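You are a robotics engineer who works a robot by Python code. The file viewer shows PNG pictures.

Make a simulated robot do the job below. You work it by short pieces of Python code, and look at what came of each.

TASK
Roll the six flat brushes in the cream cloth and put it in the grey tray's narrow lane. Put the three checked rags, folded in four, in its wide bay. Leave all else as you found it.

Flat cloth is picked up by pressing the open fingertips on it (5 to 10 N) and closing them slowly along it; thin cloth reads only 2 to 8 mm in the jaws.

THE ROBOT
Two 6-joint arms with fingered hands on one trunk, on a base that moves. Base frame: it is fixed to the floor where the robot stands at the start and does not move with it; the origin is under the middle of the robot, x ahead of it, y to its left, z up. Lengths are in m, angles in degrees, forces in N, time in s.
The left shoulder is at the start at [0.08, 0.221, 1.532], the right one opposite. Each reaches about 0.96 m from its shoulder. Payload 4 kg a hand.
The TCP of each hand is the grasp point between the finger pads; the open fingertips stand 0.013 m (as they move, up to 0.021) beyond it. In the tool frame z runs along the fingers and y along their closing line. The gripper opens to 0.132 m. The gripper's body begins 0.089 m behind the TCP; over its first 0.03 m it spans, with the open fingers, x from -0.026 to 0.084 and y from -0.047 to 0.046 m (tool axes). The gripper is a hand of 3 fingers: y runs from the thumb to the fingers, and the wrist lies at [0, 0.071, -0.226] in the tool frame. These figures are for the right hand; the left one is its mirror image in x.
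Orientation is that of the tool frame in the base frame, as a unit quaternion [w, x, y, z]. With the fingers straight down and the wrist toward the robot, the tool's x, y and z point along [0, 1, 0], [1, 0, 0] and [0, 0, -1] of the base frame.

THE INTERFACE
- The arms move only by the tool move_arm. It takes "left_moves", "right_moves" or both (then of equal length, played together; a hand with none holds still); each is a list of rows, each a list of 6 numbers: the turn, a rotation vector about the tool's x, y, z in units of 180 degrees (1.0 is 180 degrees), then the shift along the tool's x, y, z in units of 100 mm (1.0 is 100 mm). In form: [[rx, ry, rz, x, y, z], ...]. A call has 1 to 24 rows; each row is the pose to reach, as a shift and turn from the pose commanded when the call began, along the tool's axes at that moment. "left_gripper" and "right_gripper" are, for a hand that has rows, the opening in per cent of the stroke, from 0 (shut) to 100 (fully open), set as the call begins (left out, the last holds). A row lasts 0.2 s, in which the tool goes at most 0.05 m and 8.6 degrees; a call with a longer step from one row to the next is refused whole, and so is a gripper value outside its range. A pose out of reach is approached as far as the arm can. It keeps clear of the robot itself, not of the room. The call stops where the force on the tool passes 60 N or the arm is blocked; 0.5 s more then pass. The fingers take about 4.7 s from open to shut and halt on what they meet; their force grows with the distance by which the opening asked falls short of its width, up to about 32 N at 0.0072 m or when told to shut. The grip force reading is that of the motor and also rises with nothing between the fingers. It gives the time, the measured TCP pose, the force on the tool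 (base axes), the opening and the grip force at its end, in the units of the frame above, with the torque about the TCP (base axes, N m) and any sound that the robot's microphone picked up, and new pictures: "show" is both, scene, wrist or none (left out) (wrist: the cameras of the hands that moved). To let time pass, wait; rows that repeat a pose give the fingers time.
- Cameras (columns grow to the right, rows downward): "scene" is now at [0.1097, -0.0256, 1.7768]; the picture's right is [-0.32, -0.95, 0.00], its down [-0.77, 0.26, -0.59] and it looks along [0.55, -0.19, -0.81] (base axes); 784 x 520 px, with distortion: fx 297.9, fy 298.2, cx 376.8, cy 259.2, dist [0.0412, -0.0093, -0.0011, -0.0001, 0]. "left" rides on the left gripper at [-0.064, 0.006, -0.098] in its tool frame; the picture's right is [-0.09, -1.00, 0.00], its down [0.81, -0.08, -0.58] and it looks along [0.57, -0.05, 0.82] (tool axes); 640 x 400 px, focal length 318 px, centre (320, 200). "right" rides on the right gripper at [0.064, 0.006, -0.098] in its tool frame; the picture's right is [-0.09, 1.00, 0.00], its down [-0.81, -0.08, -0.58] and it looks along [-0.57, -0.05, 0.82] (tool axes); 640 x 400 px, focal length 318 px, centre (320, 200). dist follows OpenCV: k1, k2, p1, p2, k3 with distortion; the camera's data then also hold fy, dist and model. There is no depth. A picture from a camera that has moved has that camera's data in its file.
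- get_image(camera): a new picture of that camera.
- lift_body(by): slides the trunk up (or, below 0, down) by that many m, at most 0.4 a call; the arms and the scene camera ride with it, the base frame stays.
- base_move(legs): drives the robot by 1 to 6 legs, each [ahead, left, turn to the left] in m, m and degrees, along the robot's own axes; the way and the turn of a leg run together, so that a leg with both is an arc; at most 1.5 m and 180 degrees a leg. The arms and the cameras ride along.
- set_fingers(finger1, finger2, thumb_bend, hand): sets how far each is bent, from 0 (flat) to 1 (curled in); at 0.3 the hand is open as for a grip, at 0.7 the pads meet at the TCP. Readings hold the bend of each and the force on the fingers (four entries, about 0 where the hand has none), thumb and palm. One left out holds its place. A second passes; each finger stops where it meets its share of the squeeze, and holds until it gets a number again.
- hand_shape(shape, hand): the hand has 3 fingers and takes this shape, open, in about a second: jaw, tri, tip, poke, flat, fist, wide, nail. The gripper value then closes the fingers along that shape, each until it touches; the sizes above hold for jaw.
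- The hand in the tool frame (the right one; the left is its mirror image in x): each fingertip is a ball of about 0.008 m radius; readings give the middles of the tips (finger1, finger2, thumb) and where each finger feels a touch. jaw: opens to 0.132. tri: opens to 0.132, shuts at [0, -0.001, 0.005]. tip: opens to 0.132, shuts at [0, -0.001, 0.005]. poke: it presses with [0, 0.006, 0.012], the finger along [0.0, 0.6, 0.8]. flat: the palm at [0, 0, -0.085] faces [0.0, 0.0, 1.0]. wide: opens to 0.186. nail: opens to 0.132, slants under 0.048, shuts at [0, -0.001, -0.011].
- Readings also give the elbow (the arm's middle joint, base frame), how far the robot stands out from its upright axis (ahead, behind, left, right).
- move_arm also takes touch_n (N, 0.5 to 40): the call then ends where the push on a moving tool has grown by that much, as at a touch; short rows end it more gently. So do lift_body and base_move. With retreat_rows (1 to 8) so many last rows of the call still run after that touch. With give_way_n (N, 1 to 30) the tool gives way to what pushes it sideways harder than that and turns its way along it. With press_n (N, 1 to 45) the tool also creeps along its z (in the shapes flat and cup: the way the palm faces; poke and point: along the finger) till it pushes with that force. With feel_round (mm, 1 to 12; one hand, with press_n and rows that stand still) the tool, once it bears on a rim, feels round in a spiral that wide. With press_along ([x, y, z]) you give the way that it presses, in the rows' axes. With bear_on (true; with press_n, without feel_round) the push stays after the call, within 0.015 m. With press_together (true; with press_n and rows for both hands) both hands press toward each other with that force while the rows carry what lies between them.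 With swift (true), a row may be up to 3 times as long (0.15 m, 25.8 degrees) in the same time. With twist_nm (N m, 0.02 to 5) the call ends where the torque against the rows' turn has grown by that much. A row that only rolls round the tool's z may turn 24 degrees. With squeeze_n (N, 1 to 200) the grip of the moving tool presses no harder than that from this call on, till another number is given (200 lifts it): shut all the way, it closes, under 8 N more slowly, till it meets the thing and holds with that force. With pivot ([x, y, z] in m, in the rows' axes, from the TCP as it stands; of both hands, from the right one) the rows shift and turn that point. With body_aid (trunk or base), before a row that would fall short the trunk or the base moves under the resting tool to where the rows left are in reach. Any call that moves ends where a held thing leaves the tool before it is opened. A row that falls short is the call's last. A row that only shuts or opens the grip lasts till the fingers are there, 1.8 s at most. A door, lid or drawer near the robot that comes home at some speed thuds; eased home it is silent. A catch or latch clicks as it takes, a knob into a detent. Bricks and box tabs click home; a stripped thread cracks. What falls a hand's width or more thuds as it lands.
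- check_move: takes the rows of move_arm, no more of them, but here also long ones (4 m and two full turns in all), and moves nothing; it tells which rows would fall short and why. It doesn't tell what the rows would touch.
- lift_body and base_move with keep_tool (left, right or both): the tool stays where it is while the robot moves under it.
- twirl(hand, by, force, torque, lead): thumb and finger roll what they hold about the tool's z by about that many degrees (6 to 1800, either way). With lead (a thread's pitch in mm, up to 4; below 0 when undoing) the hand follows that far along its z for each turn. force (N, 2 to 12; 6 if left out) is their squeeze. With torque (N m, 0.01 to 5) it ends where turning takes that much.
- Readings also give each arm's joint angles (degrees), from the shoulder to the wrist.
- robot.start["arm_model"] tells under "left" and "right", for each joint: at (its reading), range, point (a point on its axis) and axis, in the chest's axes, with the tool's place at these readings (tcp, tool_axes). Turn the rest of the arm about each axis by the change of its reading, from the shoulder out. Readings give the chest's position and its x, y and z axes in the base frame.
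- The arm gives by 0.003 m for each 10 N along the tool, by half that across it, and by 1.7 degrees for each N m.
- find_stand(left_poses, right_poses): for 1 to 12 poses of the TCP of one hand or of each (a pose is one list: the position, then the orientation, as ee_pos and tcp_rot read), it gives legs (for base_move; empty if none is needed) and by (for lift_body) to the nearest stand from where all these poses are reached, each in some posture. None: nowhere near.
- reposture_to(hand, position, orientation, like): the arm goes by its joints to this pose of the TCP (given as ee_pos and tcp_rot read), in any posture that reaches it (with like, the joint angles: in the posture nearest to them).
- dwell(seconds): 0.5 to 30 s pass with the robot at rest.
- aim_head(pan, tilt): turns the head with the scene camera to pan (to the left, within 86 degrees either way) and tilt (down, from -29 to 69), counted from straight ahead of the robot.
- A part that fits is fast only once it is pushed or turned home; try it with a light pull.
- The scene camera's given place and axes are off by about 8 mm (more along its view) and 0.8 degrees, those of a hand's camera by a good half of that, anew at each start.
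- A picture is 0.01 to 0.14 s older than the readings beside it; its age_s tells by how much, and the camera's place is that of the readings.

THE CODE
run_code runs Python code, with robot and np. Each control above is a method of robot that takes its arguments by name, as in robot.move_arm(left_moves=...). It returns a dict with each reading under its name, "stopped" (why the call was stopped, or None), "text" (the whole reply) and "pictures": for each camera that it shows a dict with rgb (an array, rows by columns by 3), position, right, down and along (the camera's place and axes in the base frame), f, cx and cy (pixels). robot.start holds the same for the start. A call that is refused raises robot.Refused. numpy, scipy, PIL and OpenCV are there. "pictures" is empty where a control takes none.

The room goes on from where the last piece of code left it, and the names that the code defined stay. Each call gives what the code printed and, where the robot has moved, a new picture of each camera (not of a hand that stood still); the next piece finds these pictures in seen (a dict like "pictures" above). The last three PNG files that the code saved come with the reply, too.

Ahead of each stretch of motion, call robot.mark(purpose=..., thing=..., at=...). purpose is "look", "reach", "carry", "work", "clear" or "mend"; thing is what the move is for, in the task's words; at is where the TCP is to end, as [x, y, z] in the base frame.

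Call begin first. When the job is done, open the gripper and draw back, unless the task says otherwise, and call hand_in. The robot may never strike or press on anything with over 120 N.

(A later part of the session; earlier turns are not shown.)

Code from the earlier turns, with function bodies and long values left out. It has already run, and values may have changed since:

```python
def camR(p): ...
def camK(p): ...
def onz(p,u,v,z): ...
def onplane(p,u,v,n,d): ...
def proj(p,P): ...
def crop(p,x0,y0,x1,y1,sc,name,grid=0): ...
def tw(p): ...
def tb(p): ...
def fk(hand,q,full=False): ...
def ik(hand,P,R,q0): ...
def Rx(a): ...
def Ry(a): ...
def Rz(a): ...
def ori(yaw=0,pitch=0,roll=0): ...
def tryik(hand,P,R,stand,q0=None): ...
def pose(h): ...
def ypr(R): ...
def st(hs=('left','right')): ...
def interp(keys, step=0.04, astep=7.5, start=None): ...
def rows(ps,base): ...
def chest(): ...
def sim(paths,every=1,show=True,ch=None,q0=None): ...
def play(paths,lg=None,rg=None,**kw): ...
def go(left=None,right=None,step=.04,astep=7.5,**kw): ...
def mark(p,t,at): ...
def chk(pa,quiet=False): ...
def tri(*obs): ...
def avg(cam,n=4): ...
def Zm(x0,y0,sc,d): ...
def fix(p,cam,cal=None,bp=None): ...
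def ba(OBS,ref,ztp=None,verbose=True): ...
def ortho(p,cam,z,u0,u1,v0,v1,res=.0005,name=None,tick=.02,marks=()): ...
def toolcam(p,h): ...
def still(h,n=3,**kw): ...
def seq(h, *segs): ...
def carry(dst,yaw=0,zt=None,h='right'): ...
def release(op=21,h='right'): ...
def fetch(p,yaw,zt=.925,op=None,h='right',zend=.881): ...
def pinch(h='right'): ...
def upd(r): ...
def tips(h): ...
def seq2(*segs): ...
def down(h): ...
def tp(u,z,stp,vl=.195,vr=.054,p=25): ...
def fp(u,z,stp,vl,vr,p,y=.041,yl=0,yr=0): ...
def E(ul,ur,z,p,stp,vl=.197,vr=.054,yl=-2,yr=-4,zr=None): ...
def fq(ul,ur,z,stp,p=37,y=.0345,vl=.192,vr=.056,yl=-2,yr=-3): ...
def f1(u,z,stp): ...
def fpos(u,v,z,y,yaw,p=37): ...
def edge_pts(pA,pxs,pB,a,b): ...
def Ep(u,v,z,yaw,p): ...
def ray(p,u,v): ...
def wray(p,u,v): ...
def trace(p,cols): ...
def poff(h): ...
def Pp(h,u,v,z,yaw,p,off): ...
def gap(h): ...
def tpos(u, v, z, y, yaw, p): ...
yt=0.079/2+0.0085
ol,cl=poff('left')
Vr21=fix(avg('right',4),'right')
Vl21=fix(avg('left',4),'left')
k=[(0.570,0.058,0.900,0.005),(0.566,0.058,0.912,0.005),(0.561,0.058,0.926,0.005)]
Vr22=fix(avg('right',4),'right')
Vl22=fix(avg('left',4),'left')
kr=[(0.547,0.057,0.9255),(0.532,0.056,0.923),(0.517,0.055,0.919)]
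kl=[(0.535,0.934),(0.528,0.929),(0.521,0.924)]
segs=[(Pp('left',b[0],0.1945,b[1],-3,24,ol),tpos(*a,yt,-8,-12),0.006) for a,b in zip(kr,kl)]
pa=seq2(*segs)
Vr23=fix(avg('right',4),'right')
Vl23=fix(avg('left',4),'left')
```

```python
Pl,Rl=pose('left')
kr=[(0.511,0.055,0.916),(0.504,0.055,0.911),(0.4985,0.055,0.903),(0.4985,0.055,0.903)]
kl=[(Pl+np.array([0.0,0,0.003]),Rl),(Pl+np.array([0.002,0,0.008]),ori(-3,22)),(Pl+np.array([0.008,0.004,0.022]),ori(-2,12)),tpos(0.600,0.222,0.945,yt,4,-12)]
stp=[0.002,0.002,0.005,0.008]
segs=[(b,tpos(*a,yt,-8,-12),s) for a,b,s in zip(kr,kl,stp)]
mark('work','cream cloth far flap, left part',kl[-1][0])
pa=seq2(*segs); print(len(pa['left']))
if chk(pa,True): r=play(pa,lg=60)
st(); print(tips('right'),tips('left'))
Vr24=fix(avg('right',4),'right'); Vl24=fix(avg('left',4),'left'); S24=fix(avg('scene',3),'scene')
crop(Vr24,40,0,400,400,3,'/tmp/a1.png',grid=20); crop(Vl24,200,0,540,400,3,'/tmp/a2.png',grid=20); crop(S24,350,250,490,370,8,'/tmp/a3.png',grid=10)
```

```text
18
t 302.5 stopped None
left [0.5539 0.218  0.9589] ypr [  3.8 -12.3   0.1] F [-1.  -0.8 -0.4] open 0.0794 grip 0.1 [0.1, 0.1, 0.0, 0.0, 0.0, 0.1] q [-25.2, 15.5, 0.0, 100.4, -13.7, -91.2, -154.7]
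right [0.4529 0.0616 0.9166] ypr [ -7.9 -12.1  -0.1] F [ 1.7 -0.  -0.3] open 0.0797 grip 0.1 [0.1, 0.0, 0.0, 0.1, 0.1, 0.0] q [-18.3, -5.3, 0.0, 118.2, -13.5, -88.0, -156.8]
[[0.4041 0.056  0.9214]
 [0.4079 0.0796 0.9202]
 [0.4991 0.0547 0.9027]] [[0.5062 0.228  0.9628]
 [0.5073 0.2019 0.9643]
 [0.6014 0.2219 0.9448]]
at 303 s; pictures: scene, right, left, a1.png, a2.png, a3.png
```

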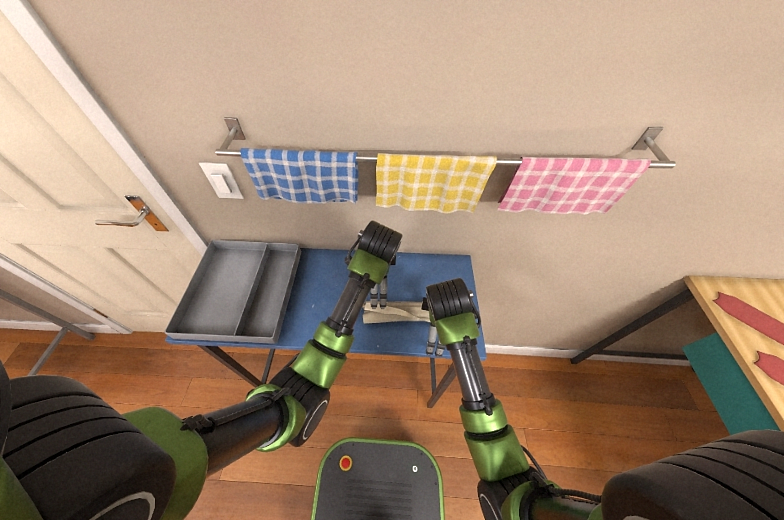

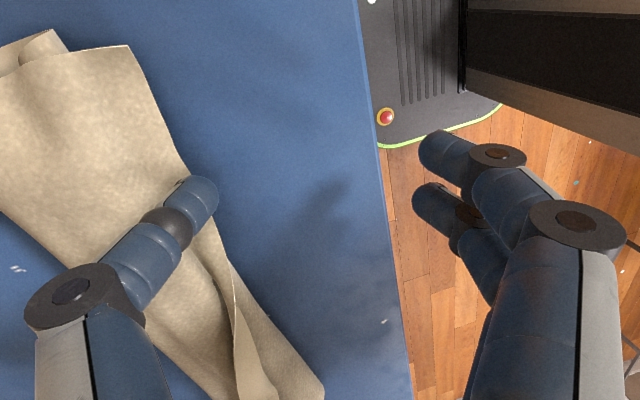

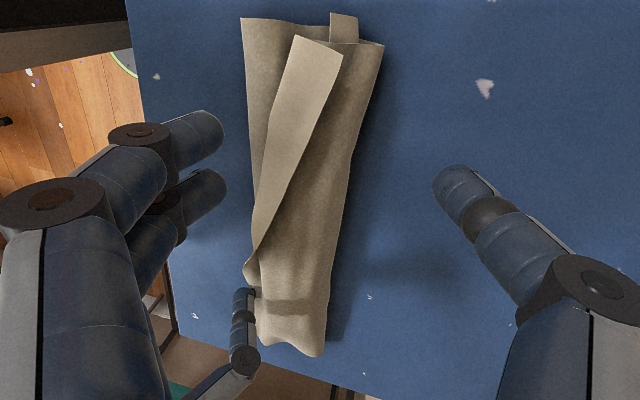

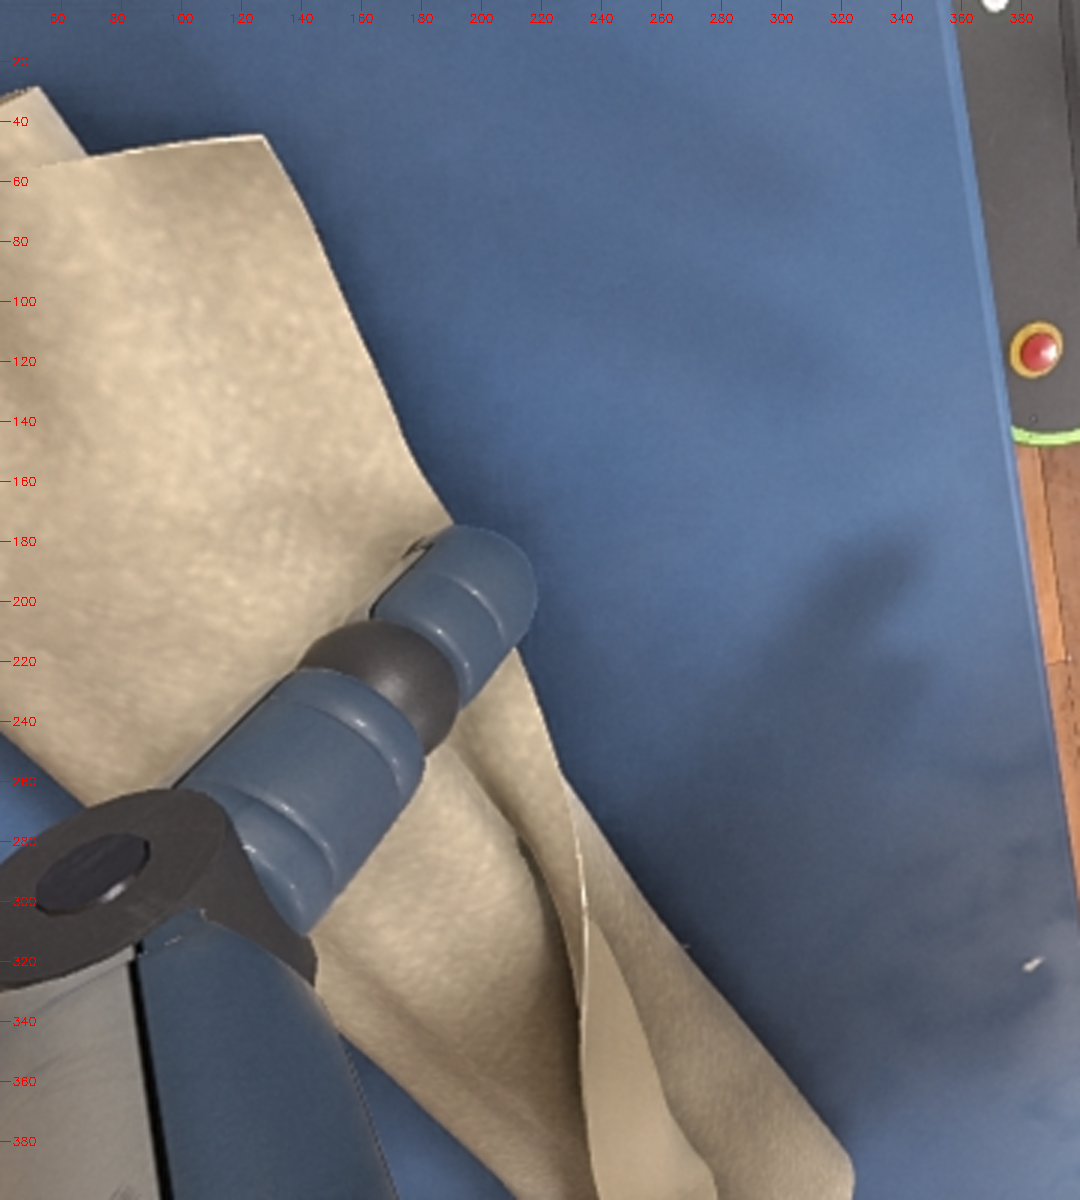

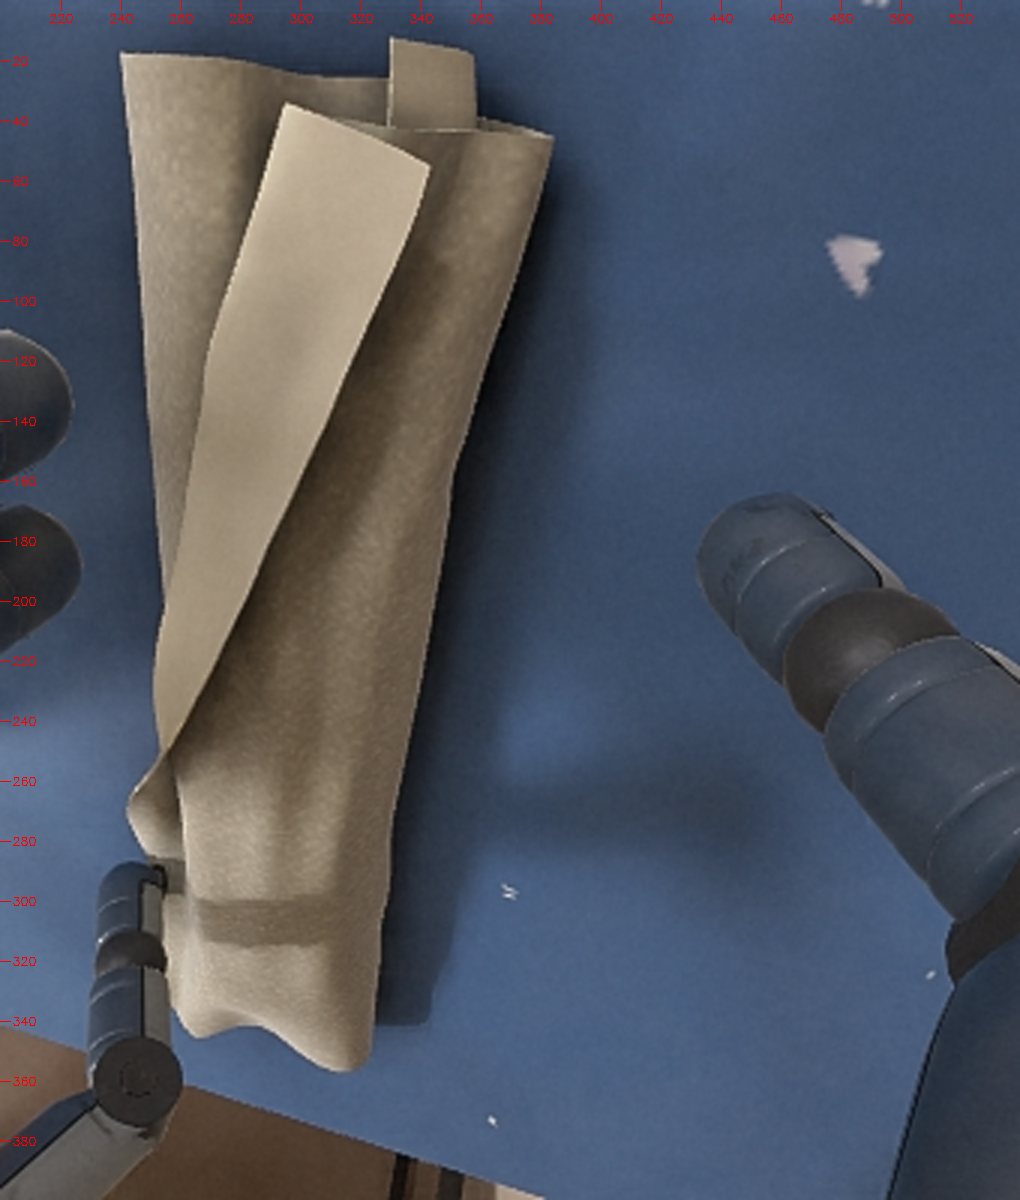

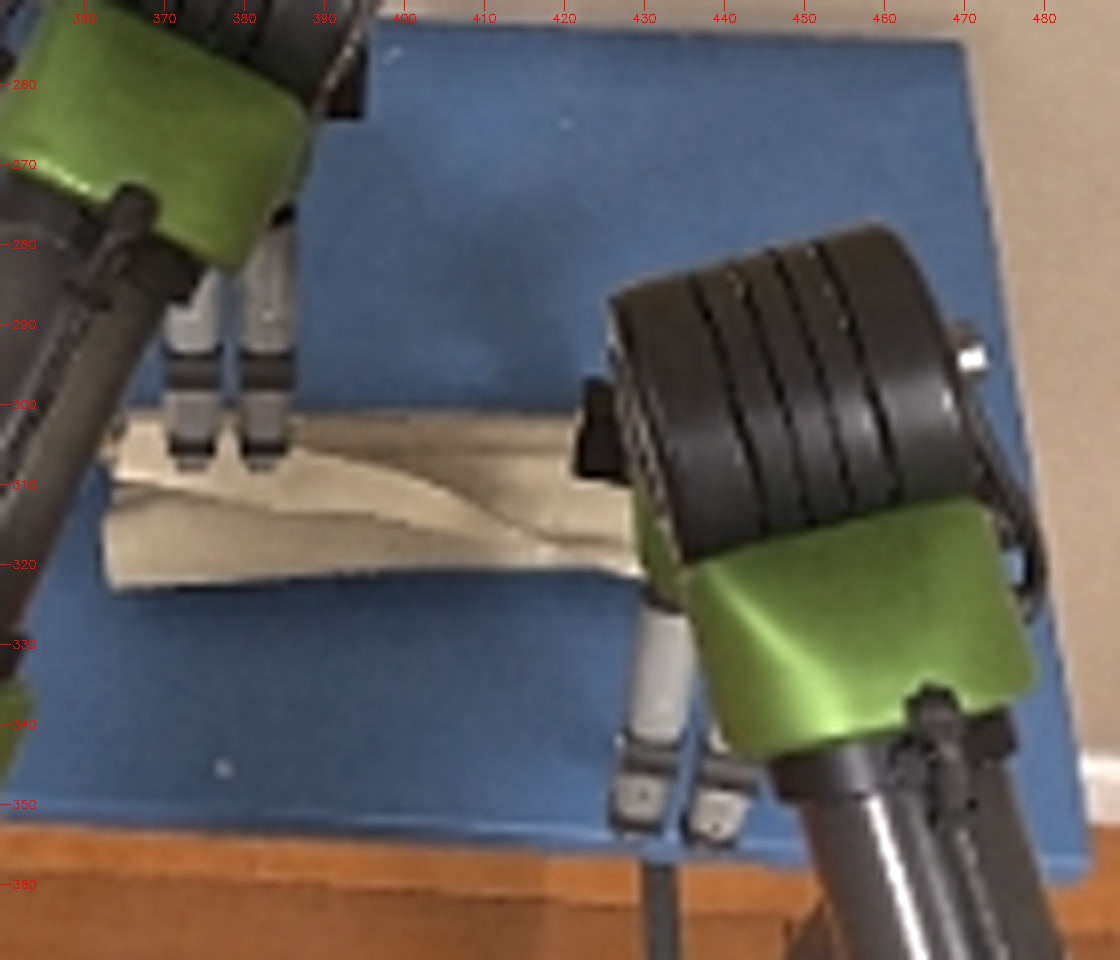

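```python
print('corner',tri((Vl24,343,55),(S24,364.8,302.3)))
print('fold at end',tri((Vl24,295,34),(S24,363.5,309)))
print('near end',tri((Vl24,240,17),(S24,363.5,322.5)))
print(edge_pts(Vl24,[(325,105),(310,135)],S24,(372,303),(387,305.3)))
print(edge_pts(Vl24,[(300,156),(290,178)],S24,(387,305.3),(399,307.5)))
print(edge_pts(Vl24,[(280,200),(268,226)],S24,(399,307.5),(410,313)))
for px in [(383,46),(365,100),(351,160),(340,215),(330,270)]: print('far',tw(onz(Vl24,*px,0.895)))
for px in [(241,40),(247,110),(254,200)]: print('near',tw(onz(Vl24,*px,0.895)))
```

```text
corner (array([0.543 , 0.2508, 0.9107]), [4.1, 0.6])
fold at end (array([0.5209, 0.2537, 0.911 ]), [1.2, 0.2])
near end (array([0.4876, 0.2523, 0.8935]), [0.9, 0.1])
[array([0.5399, 0.2264, 0.9124]), array([0.5359, 0.2117, 0.917 ])]
[array([0.5333, 0.201 , 0.9207]), array([0.5303, 0.1883, 0.9231])]
[array([0.5314, 0.1872, 0.9422]), array([0.5237, 0.1601, 0.9319])]
far [0.5592 0.2541 0.895 ]
far [0.5572 0.2281 0.895 ]
far [0.5578 0.1931 0.895 ]
far [0.5596 0.1531 0.895 ]
far [0.5627 0.102  0.895 ]
near [0.489  0.2427 0.895 ]
near [0.4936 0.2072 0.895 ]
near [0.5009 0.146  0.895 ]
at 303 s; pictures: none, as the robot has not moved
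```

```python
k=[(0.570,0.182,0.924,0.02),(0.550,0.180,0.9158,0.012),(0.530,0.186,0.9158,0.008),(0.510,0.198,0.9155,0.008),(0.495,0.204,0.912,0.007),(0.484,0.205,0.902,0.007)]
segs=[(*tpos(a,b,c,yt,4,-12),s) for a,b,c,s in k]
mark('work','cream cloth far flap, stroke over the roll',segs[-1][0])
pa=seq('left',*segs)
if chk(pa,True): r=play(pa)
st(); print(tips('left'))
Vr25=fix(avg('right',4),'right'); Vl25=fix(avg('left',4),'left'); S25=fix(avg('scene',3),'scene')
crop(Vr25,0,0,400,400,2,'/tmp/a1.png',grid=40); crop(Vl25,300,0,640,400,3,'/tmp/a2.png',grid=20); crop(S25,350,250,490,370,8,'/tmp/a3.png',grid=10)
```

```text
t 306.3 stopped None
left [0.4398 0.2002 0.92  ] ypr [  3.9 -11.2  -0.1] F [ 0.9 -2.3  8.4] open 0.079 grip 0.0 [0.0, 0.0, 0.1, 0.0, 3.4, 0.0] q [-35.3, 0.0, 0.0, 112.9, -18.1, -90.1, -145.0]
right [0.4521 0.0619 0.9161] ypr [ -7.9 -12.1  -0.1] F [1.7 0.2 0.2] open 0.0797 grip 0.2 [0.0, 0.0, 0.0, 0.0, 0.0, 0.0] q [-18.4, -5.3, 0.0, 117.9, -13.5, -87.8, -156.7]
[[0.392  0.2101 0.9229]
 [0.393  0.184  0.9246]
 [0.4875 0.2041 0.9068]]
at 306 s; pictures: scene, left, a1.png, a2.png, a3.png
```

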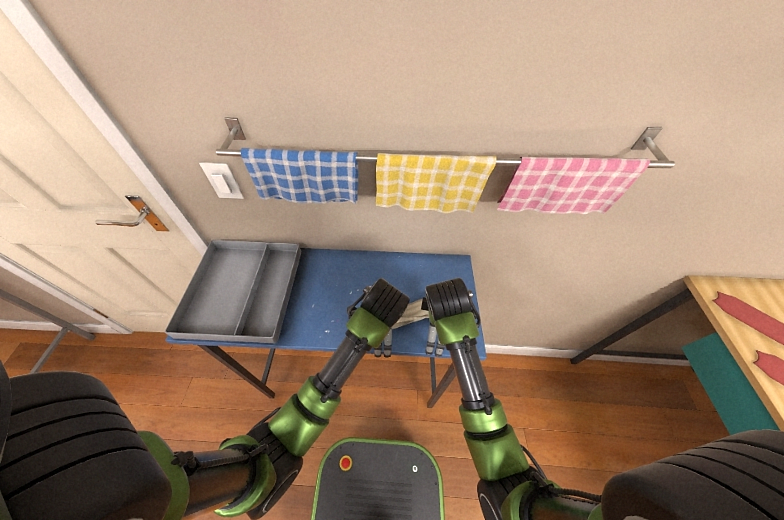

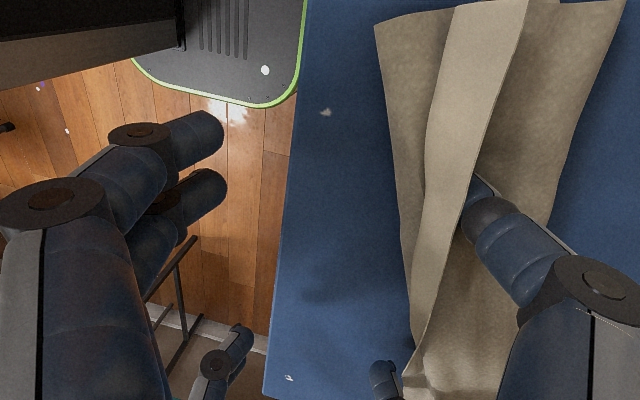

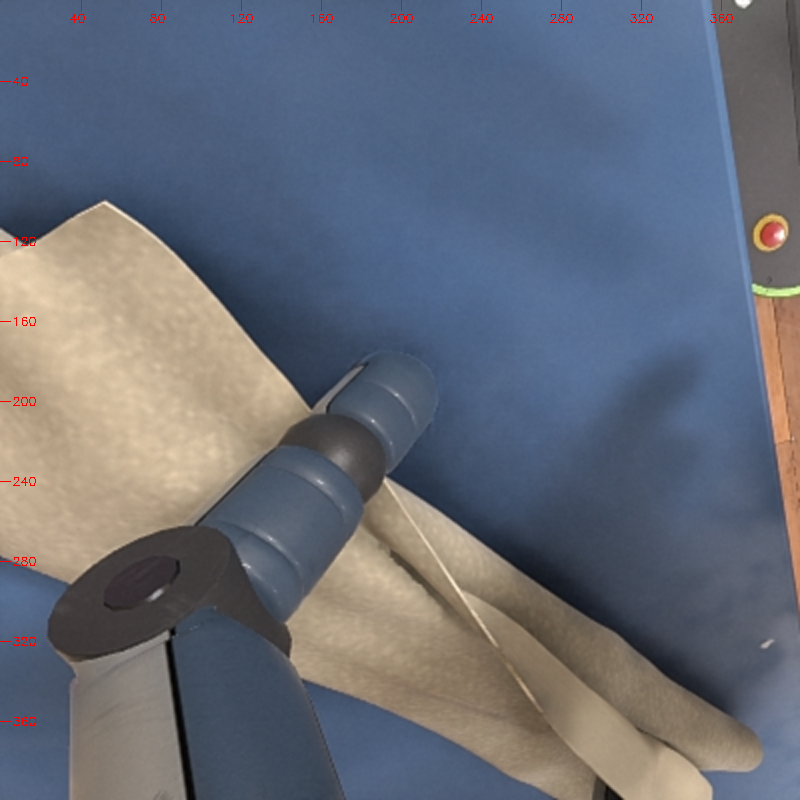

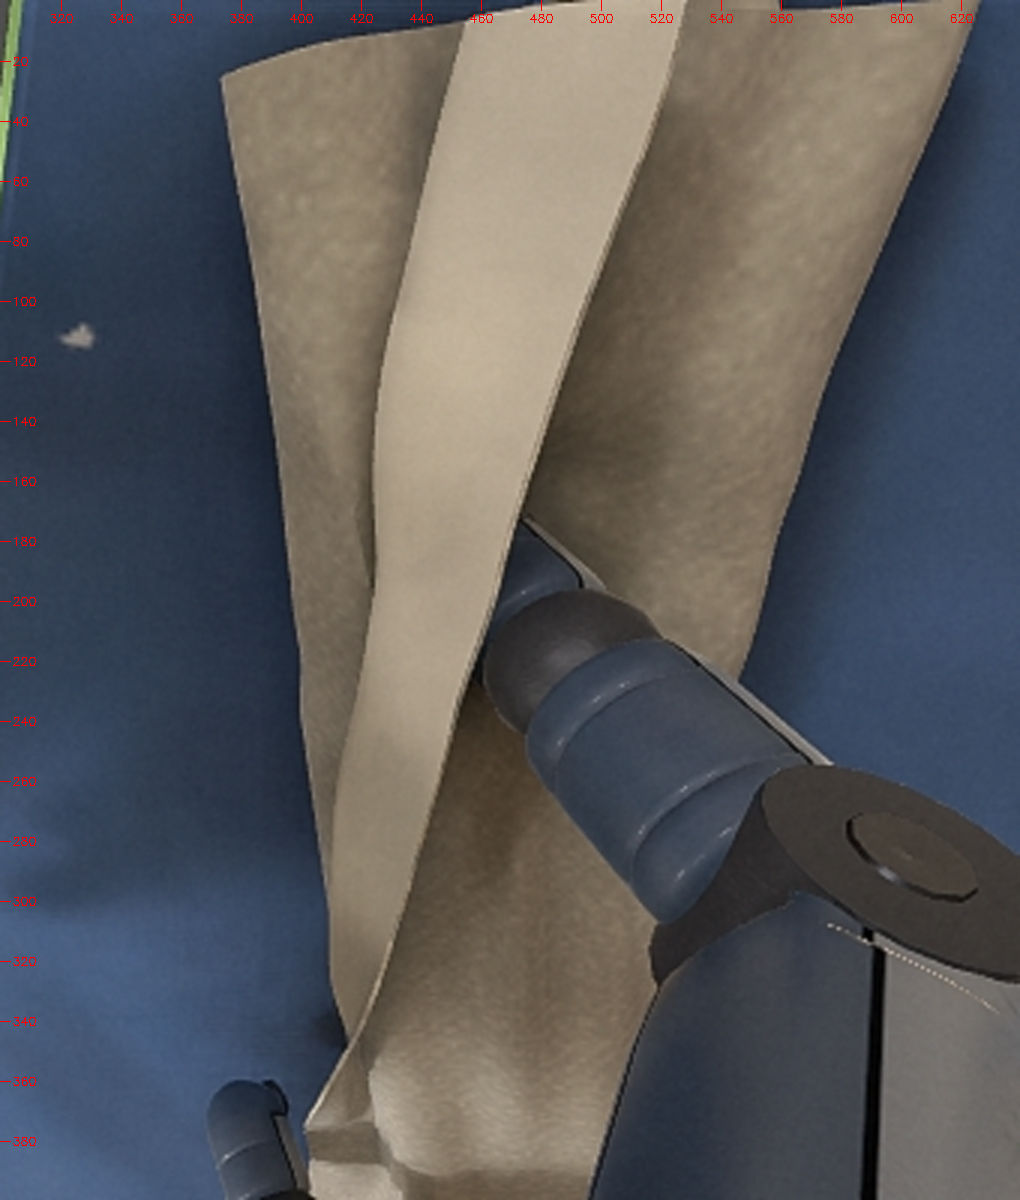

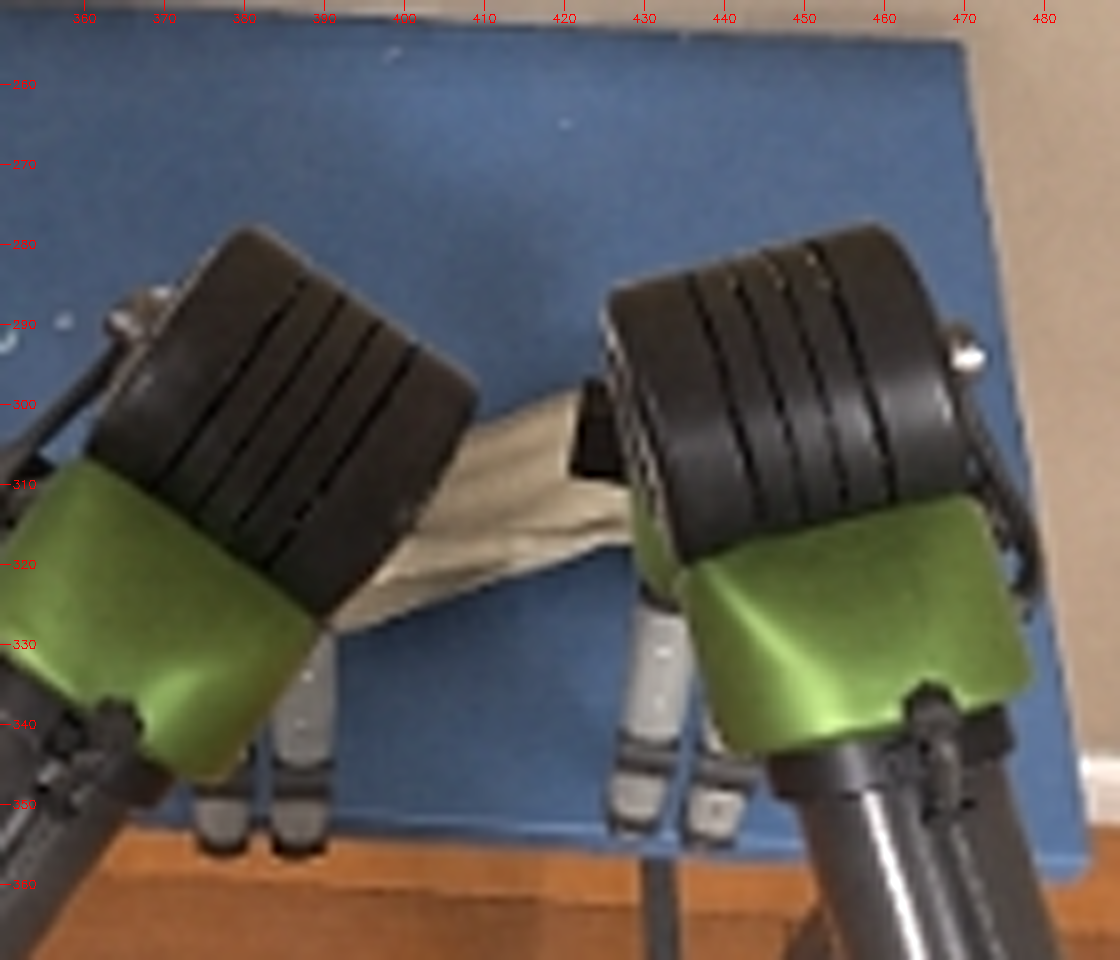

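```python
k=[(0.485,0.205,0.9195,0.007),(0.474,0.205,0.922,0.006),(0.461,0.204,0.918,0.006),(0.450,0.202,0.909,0.006)]
segs=[(*tpos(a,b,c,yt,4,-12),s) for a,b,c,s in k]
pa=seq('left',*segs)
if chk(pa,True): r=play(pa)
st(); print(tips('left'))
Vr25=fix(avg('right',4),'right'); Vl25=fix(avg('left',4),'left'); S25=fix(avg('scene',3),'scene')
crop(Vr25,0,0,400,400,2,'/tmp/a1.png',grid=40); crop(Vl25,300,0,640,400,3,'/tmp/a2.png',grid=20); crop(S25,350,250,490,370,8,'/tmp/a3.png',grid=10)
```

```text
t 308.9 stopped None
left [0.4027 0.1994 0.9198] ypr [  4.3 -12.4  -0.1] F [ 0.8 -0.9  2.7] open 0.0803 grip 0.1 [0.0, 0.0, 0.0, 0.1, 0.0, 0.0] q [-38.6, -3.7, 0.0, 117.0, -18.9, -92.6, -141.8]
right [0.4524 0.0621 0.9162] ypr [ -7.9 -12.1  -0.1] F [ 1.7  0.2 -0.1] open 0.0797 grip 0.0 [0.0, 0.0, 0.0, 0.0, 0.0, 0.0] q [-18.4, -5.3, 0.0, 118.0, -13.5, -87.9, -156.7]
[[0.3549 0.209  0.9238]
 [0.3562 0.1829 0.9254]
 [0.4485 0.2035 0.9046]]
at 310 s; pictures: scene, left, a1.png, a2.png, a3.png
```

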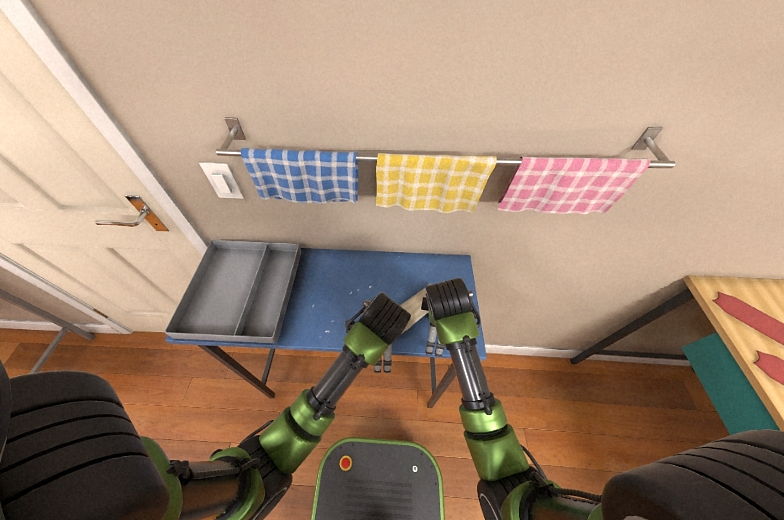

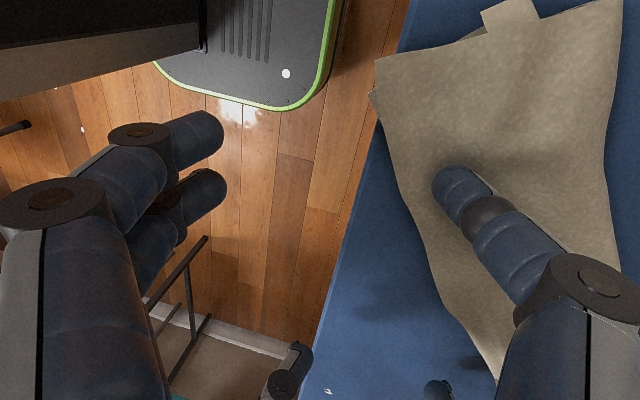

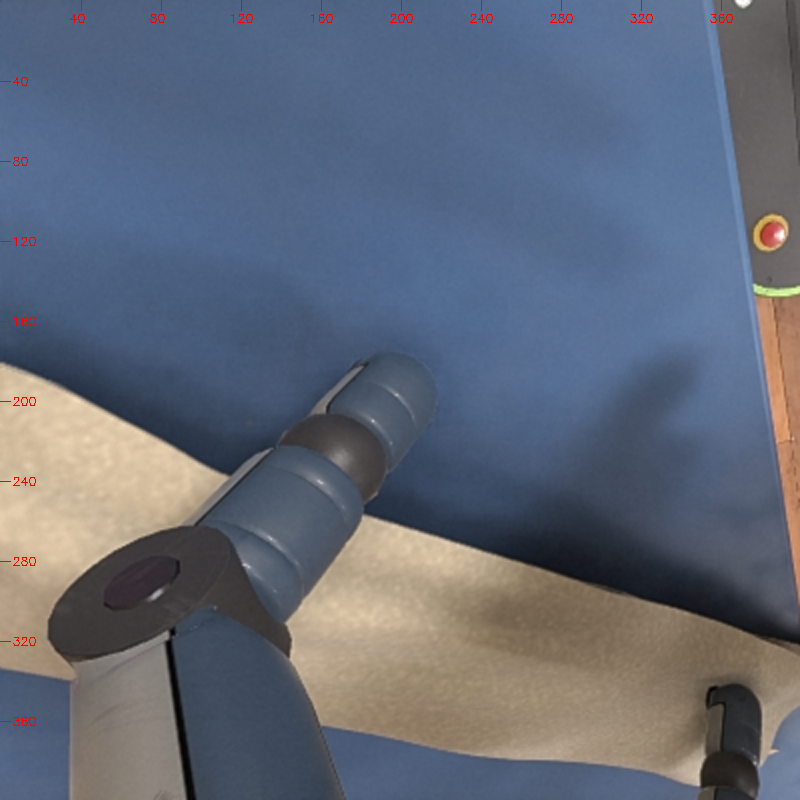

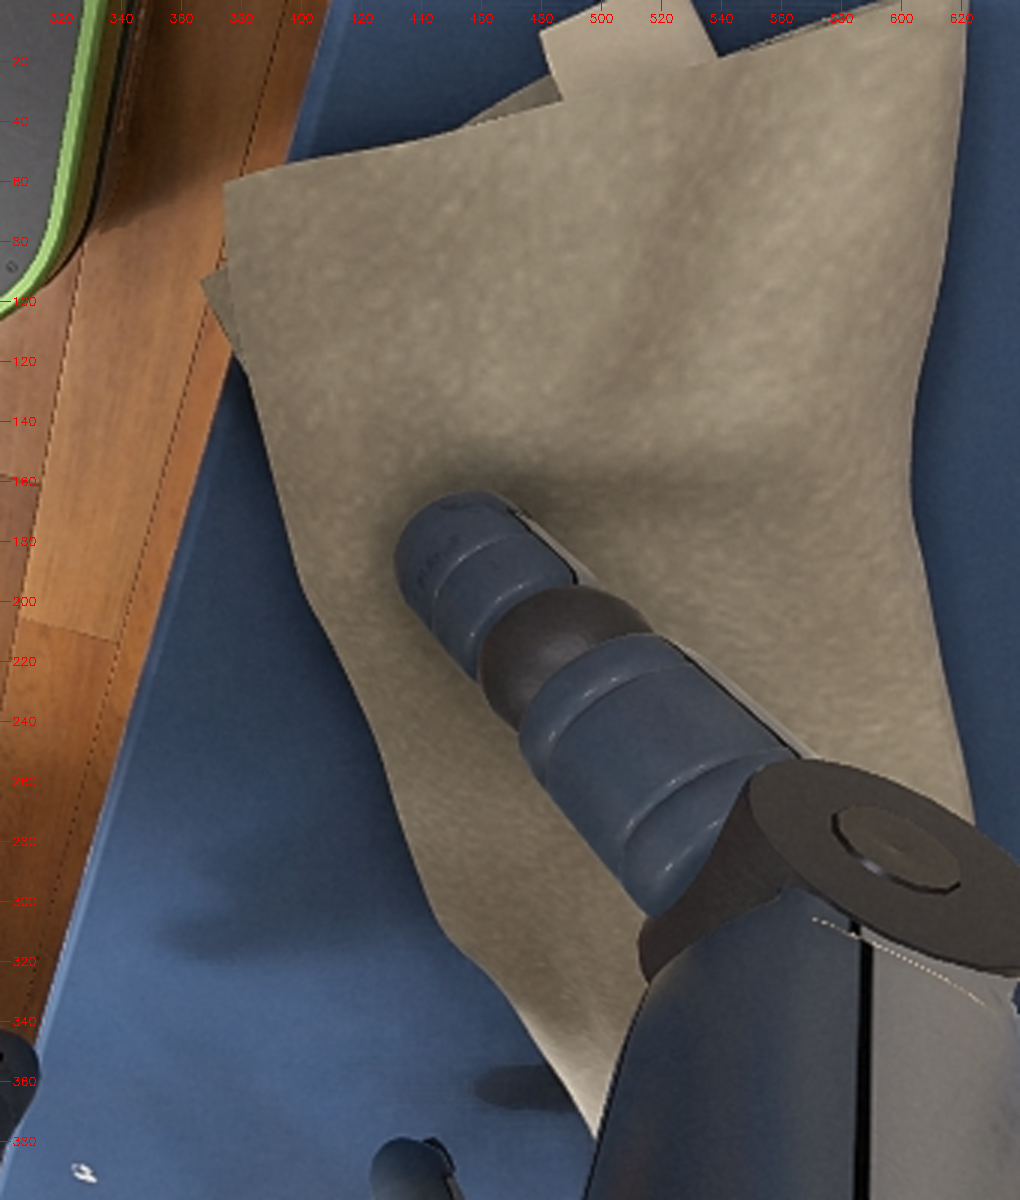

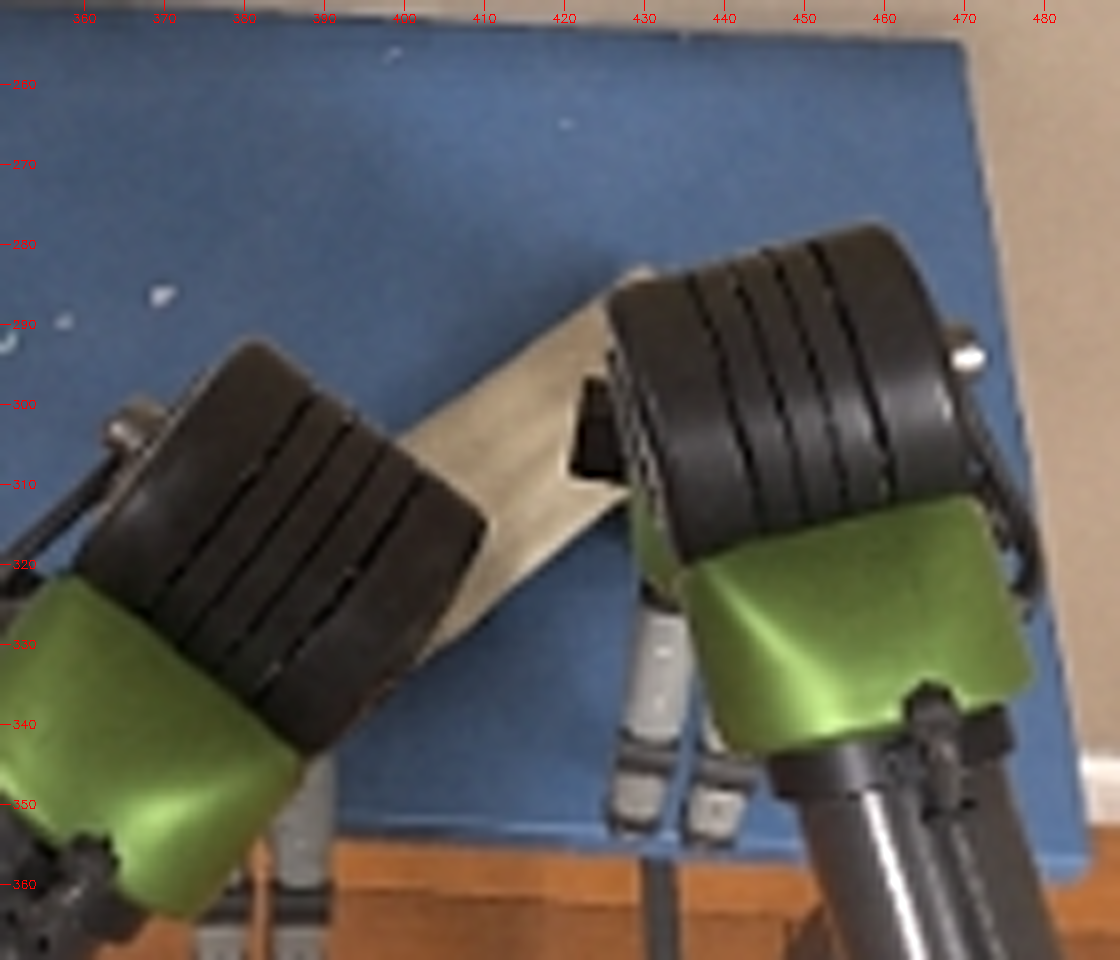

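```python
Pl,Rl=pose('left'); Pr,Rr=pose('right')
mark('reach','roll of brushes in the cream cloth',np.array([0.525,0.135,0.975]))
segs=[((Pl+np.array([0,0,0.03]),Rl),(Pr+np.array([-0.012,-0.005,0.03]),Rr),0.015),
      ((np.array([0.45,0.18,0.975]),ori(15,-6)),(np.array([0.41,-0.01,0.99]),ori(-15,8)),0.025),
      ((np.array([0.522,0.138,0.985]),ori(37,0)),(np.array([0.38,-0.07,1.03]),ori(-25,30)),0.025)]
pa=seq2(*segs)
if chk(pa): r=play(pa,lg=70,rg=40)
st()
Vr26=fix(avg('right',4),'right'); Vl26=fix(avg('left',4),'left'); S26=fix(avg('scene',4),'scene')
crop(Vr26,0,0,640,400,2,'/tmp/a1.png',grid=40); crop(Vl26,0,0,640,400,2,'/tmp/a2.png',grid=40); crop(S26,350,250,490,370,8,'/tmp/a3.png',grid=10)
```

```text
right hand would fall short: row 9, 10, 11 (row 9: joint 3 at its end (1 is at the shoulder); short by 0.012 m and 3.0 degrees; the last pose is in reach with the trunk moved by 0.05 m; with body_aid the robot looks for a place from which the rows are in reach)
left fingertips at the last pose, as now bent (base frame): [[0.49, -0.048, 0.977], [0.496, -0.071, 0.978], [0.584, -0.032, 0.979]]
right fingertips at the last pose, as now bent (base frame): [[0.3, -0.172, 1.002], [0.317, -0.155, 1.006], [0.365, -0.227, 1.049]]
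t 308.9 stopped None
left [0.4027 0.1994 0.9198] ypr [  4.3 -12.4  -0.1] F [ 0.8 -0.9  2.7] open 0.0803 grip 0.1 [0.0, 0.0, 0.0, 0.1, 0.0, 0.0] q [-38.6, -3.7, 0.0, 117.0, -18.9, -92.6, -141.8]
right [0.4524 0.0621 0.9162] ypr [ -7.9 -12.1  -0.1] F [ 1.7  0.2 -0.1] open 0.0797 grip 0.0 [0.0, 0.0, 0.0, 0.0, 0.0, 0.0] q [-18.4, -5.3, 0.0, 118.0, -13.5, -87.9, -156.7]
at 310 s; pictures: scene, a1.png, a2.png, a3.png
```

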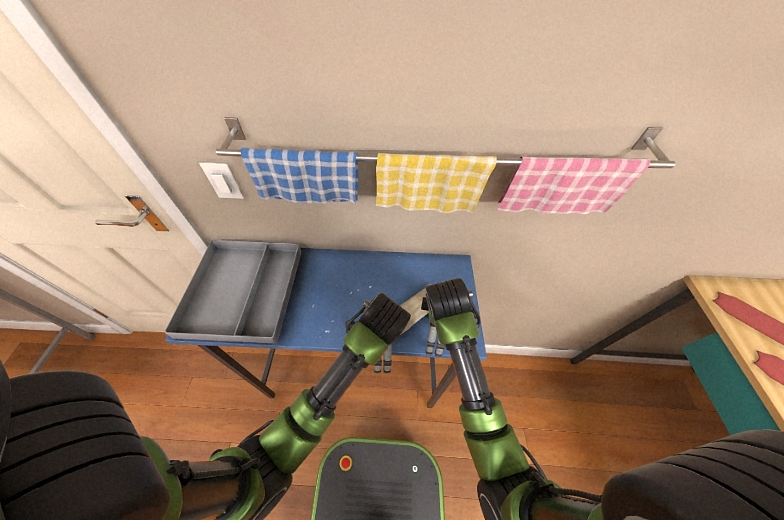

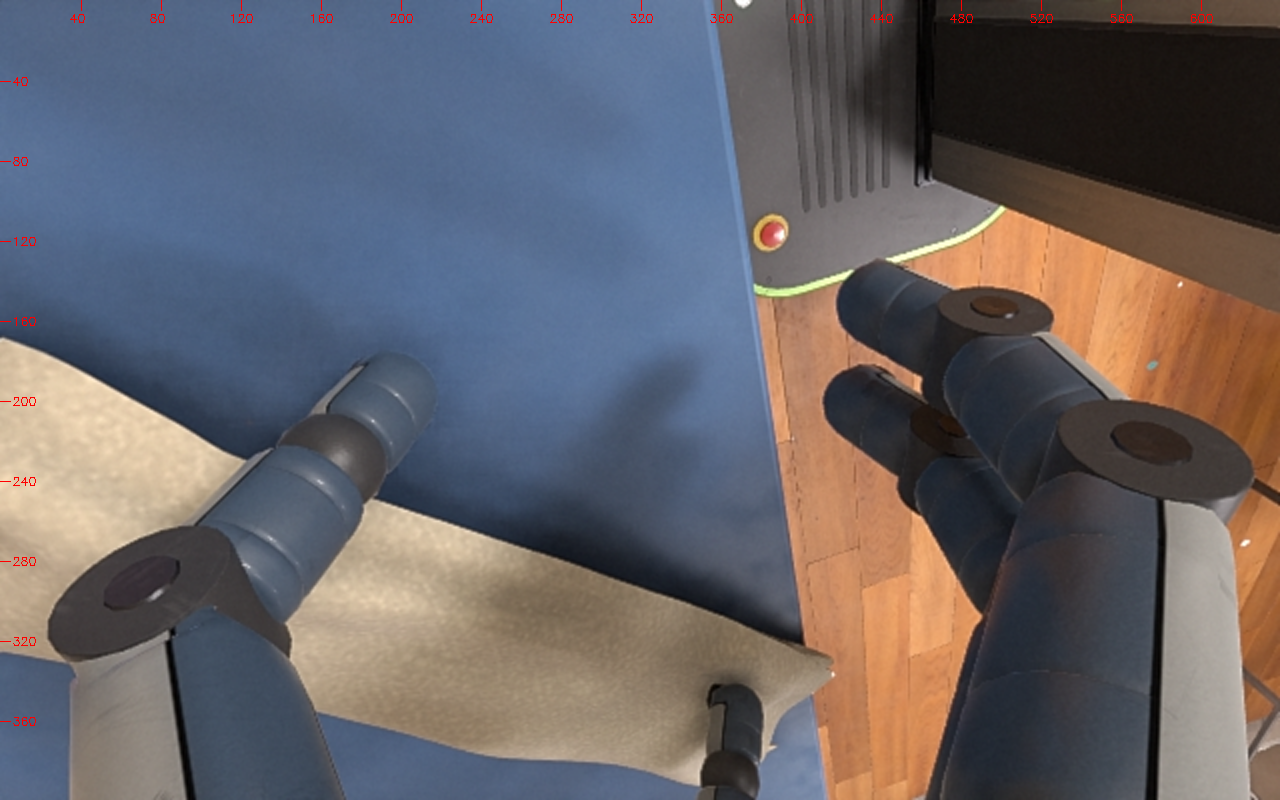

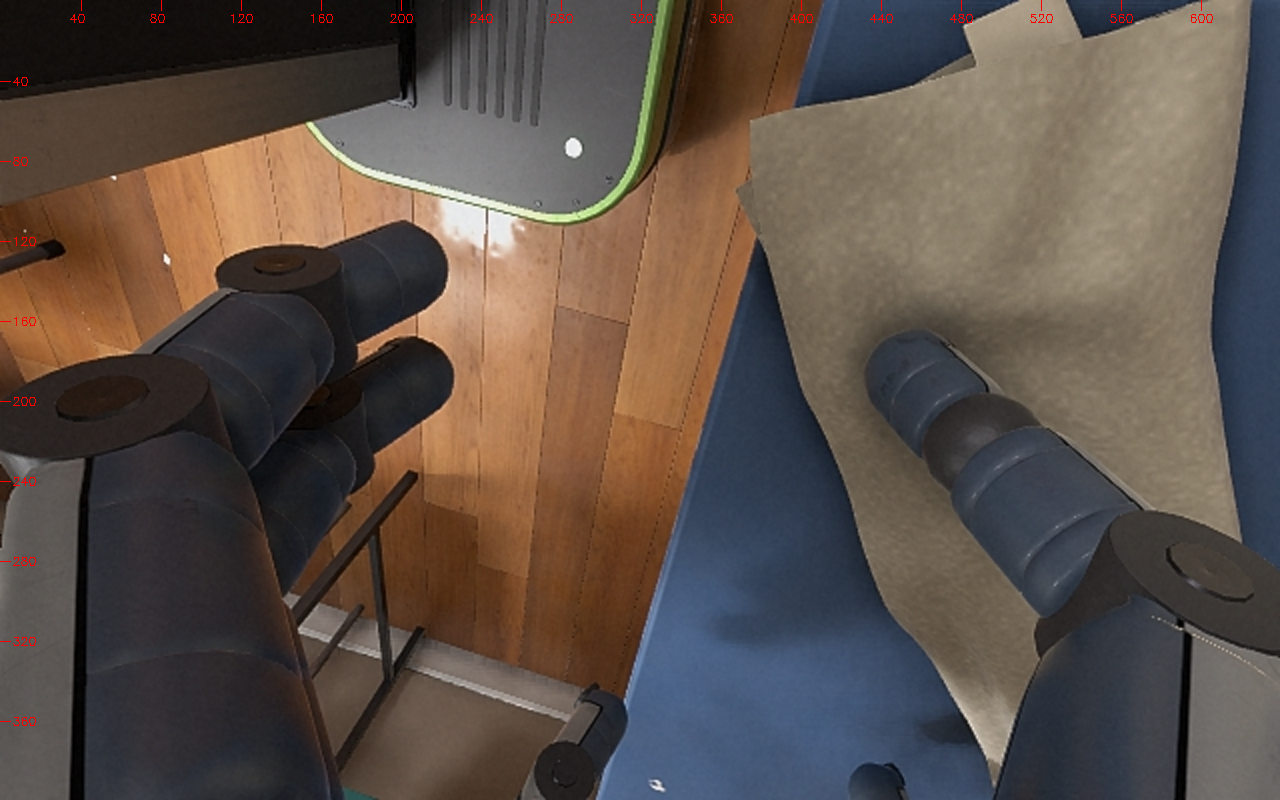

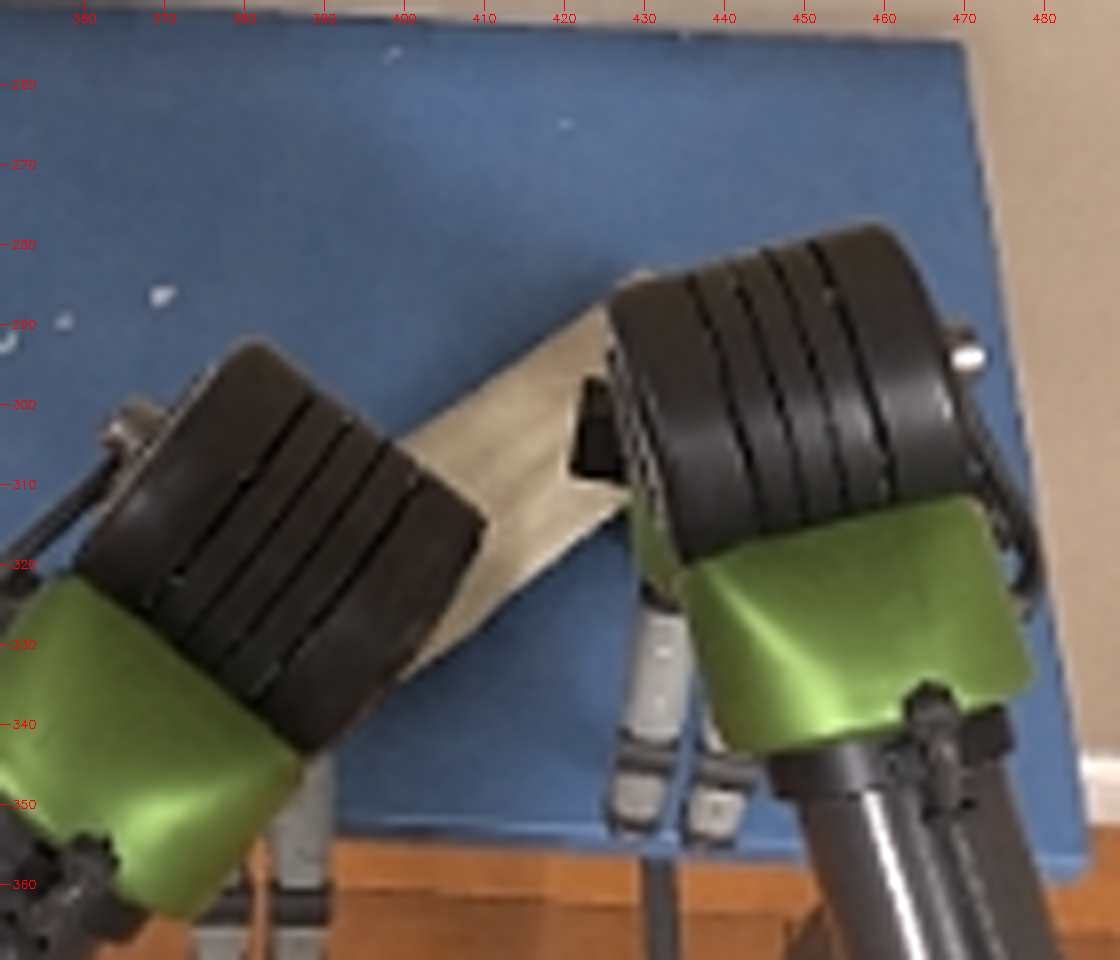

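```python
segs=[((Pl+np.array([0,0,0.03]),Rl),(Pr+np.array([-0.008,-0.005,0.03]),Rr),0.015),
      ((np.array([0.45,0.18,0.975]),ori(15,-6)),(np.array([0.46,-0.01,0.975]),ori(-18,2)),0.025),
      ((np.array([0.522,0.138,0.985]),ori(37,0)),(np.array([0.49,-0.075,0.985]),ori(-30,15)),0.025)]
pa=seq2(*segs)
if chk(pa):
    r=play(pa,lg=70,rg=40)
    st()
    Vr26=fix(avg('right',4),'right'); Vl26=fix(avg('left',4),'left'); S26=fix(avg('scene',4),'scene')
    crop(Vr26,0,0,640,400,2,'/tmp/a1.png',grid=40); crop(Vl26,0,0,640,400,2,'/tmp/a2.png',grid=40); crop(S26,350,250,490,370,8,'/tmp/a3.png',grid=10)
```

```text
every row is in reach
left fingertips at the last pose, as now bent (base frame): [[0.49, -0.048, 0.977], [0.496, -0.071, 0.978], [0.584, -0.032, 0.979]]
right fingertips at the last pose, as now bent (base frame): [[0.399, -0.209, 0.968], [0.417, -0.193, 0.97], [0.467, -0.273, 0.992]]
t 313.1 stopped None
left [0.5222 0.1381 0.9833] ypr [36.9 -0.3  0.2] F [-1.   0.2 -0.9] open 0.0928 grip 0.1 [0.0, 0.0, 0.0, 0.1, 0.0, 0.0] q [-41.8, 17.6, 0.0, 99.8, -40.5, -104.0, -116.5]
right [ 0.49   -0.0752  0.9848] ypr [-30.1  14.9  -0.3] F [-2.8 -0.6  0.1] open 0.0531 grip 0.1 [0.0, 0.1, 0.0, 0.0, 0.0, 0.1] q [1.2, -15.3, 0.0, 133.4, -19.6, -68.0, -149.4]
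at 313 s; pictures: scene, right, left, a1.png, a2.png, a3.png
```

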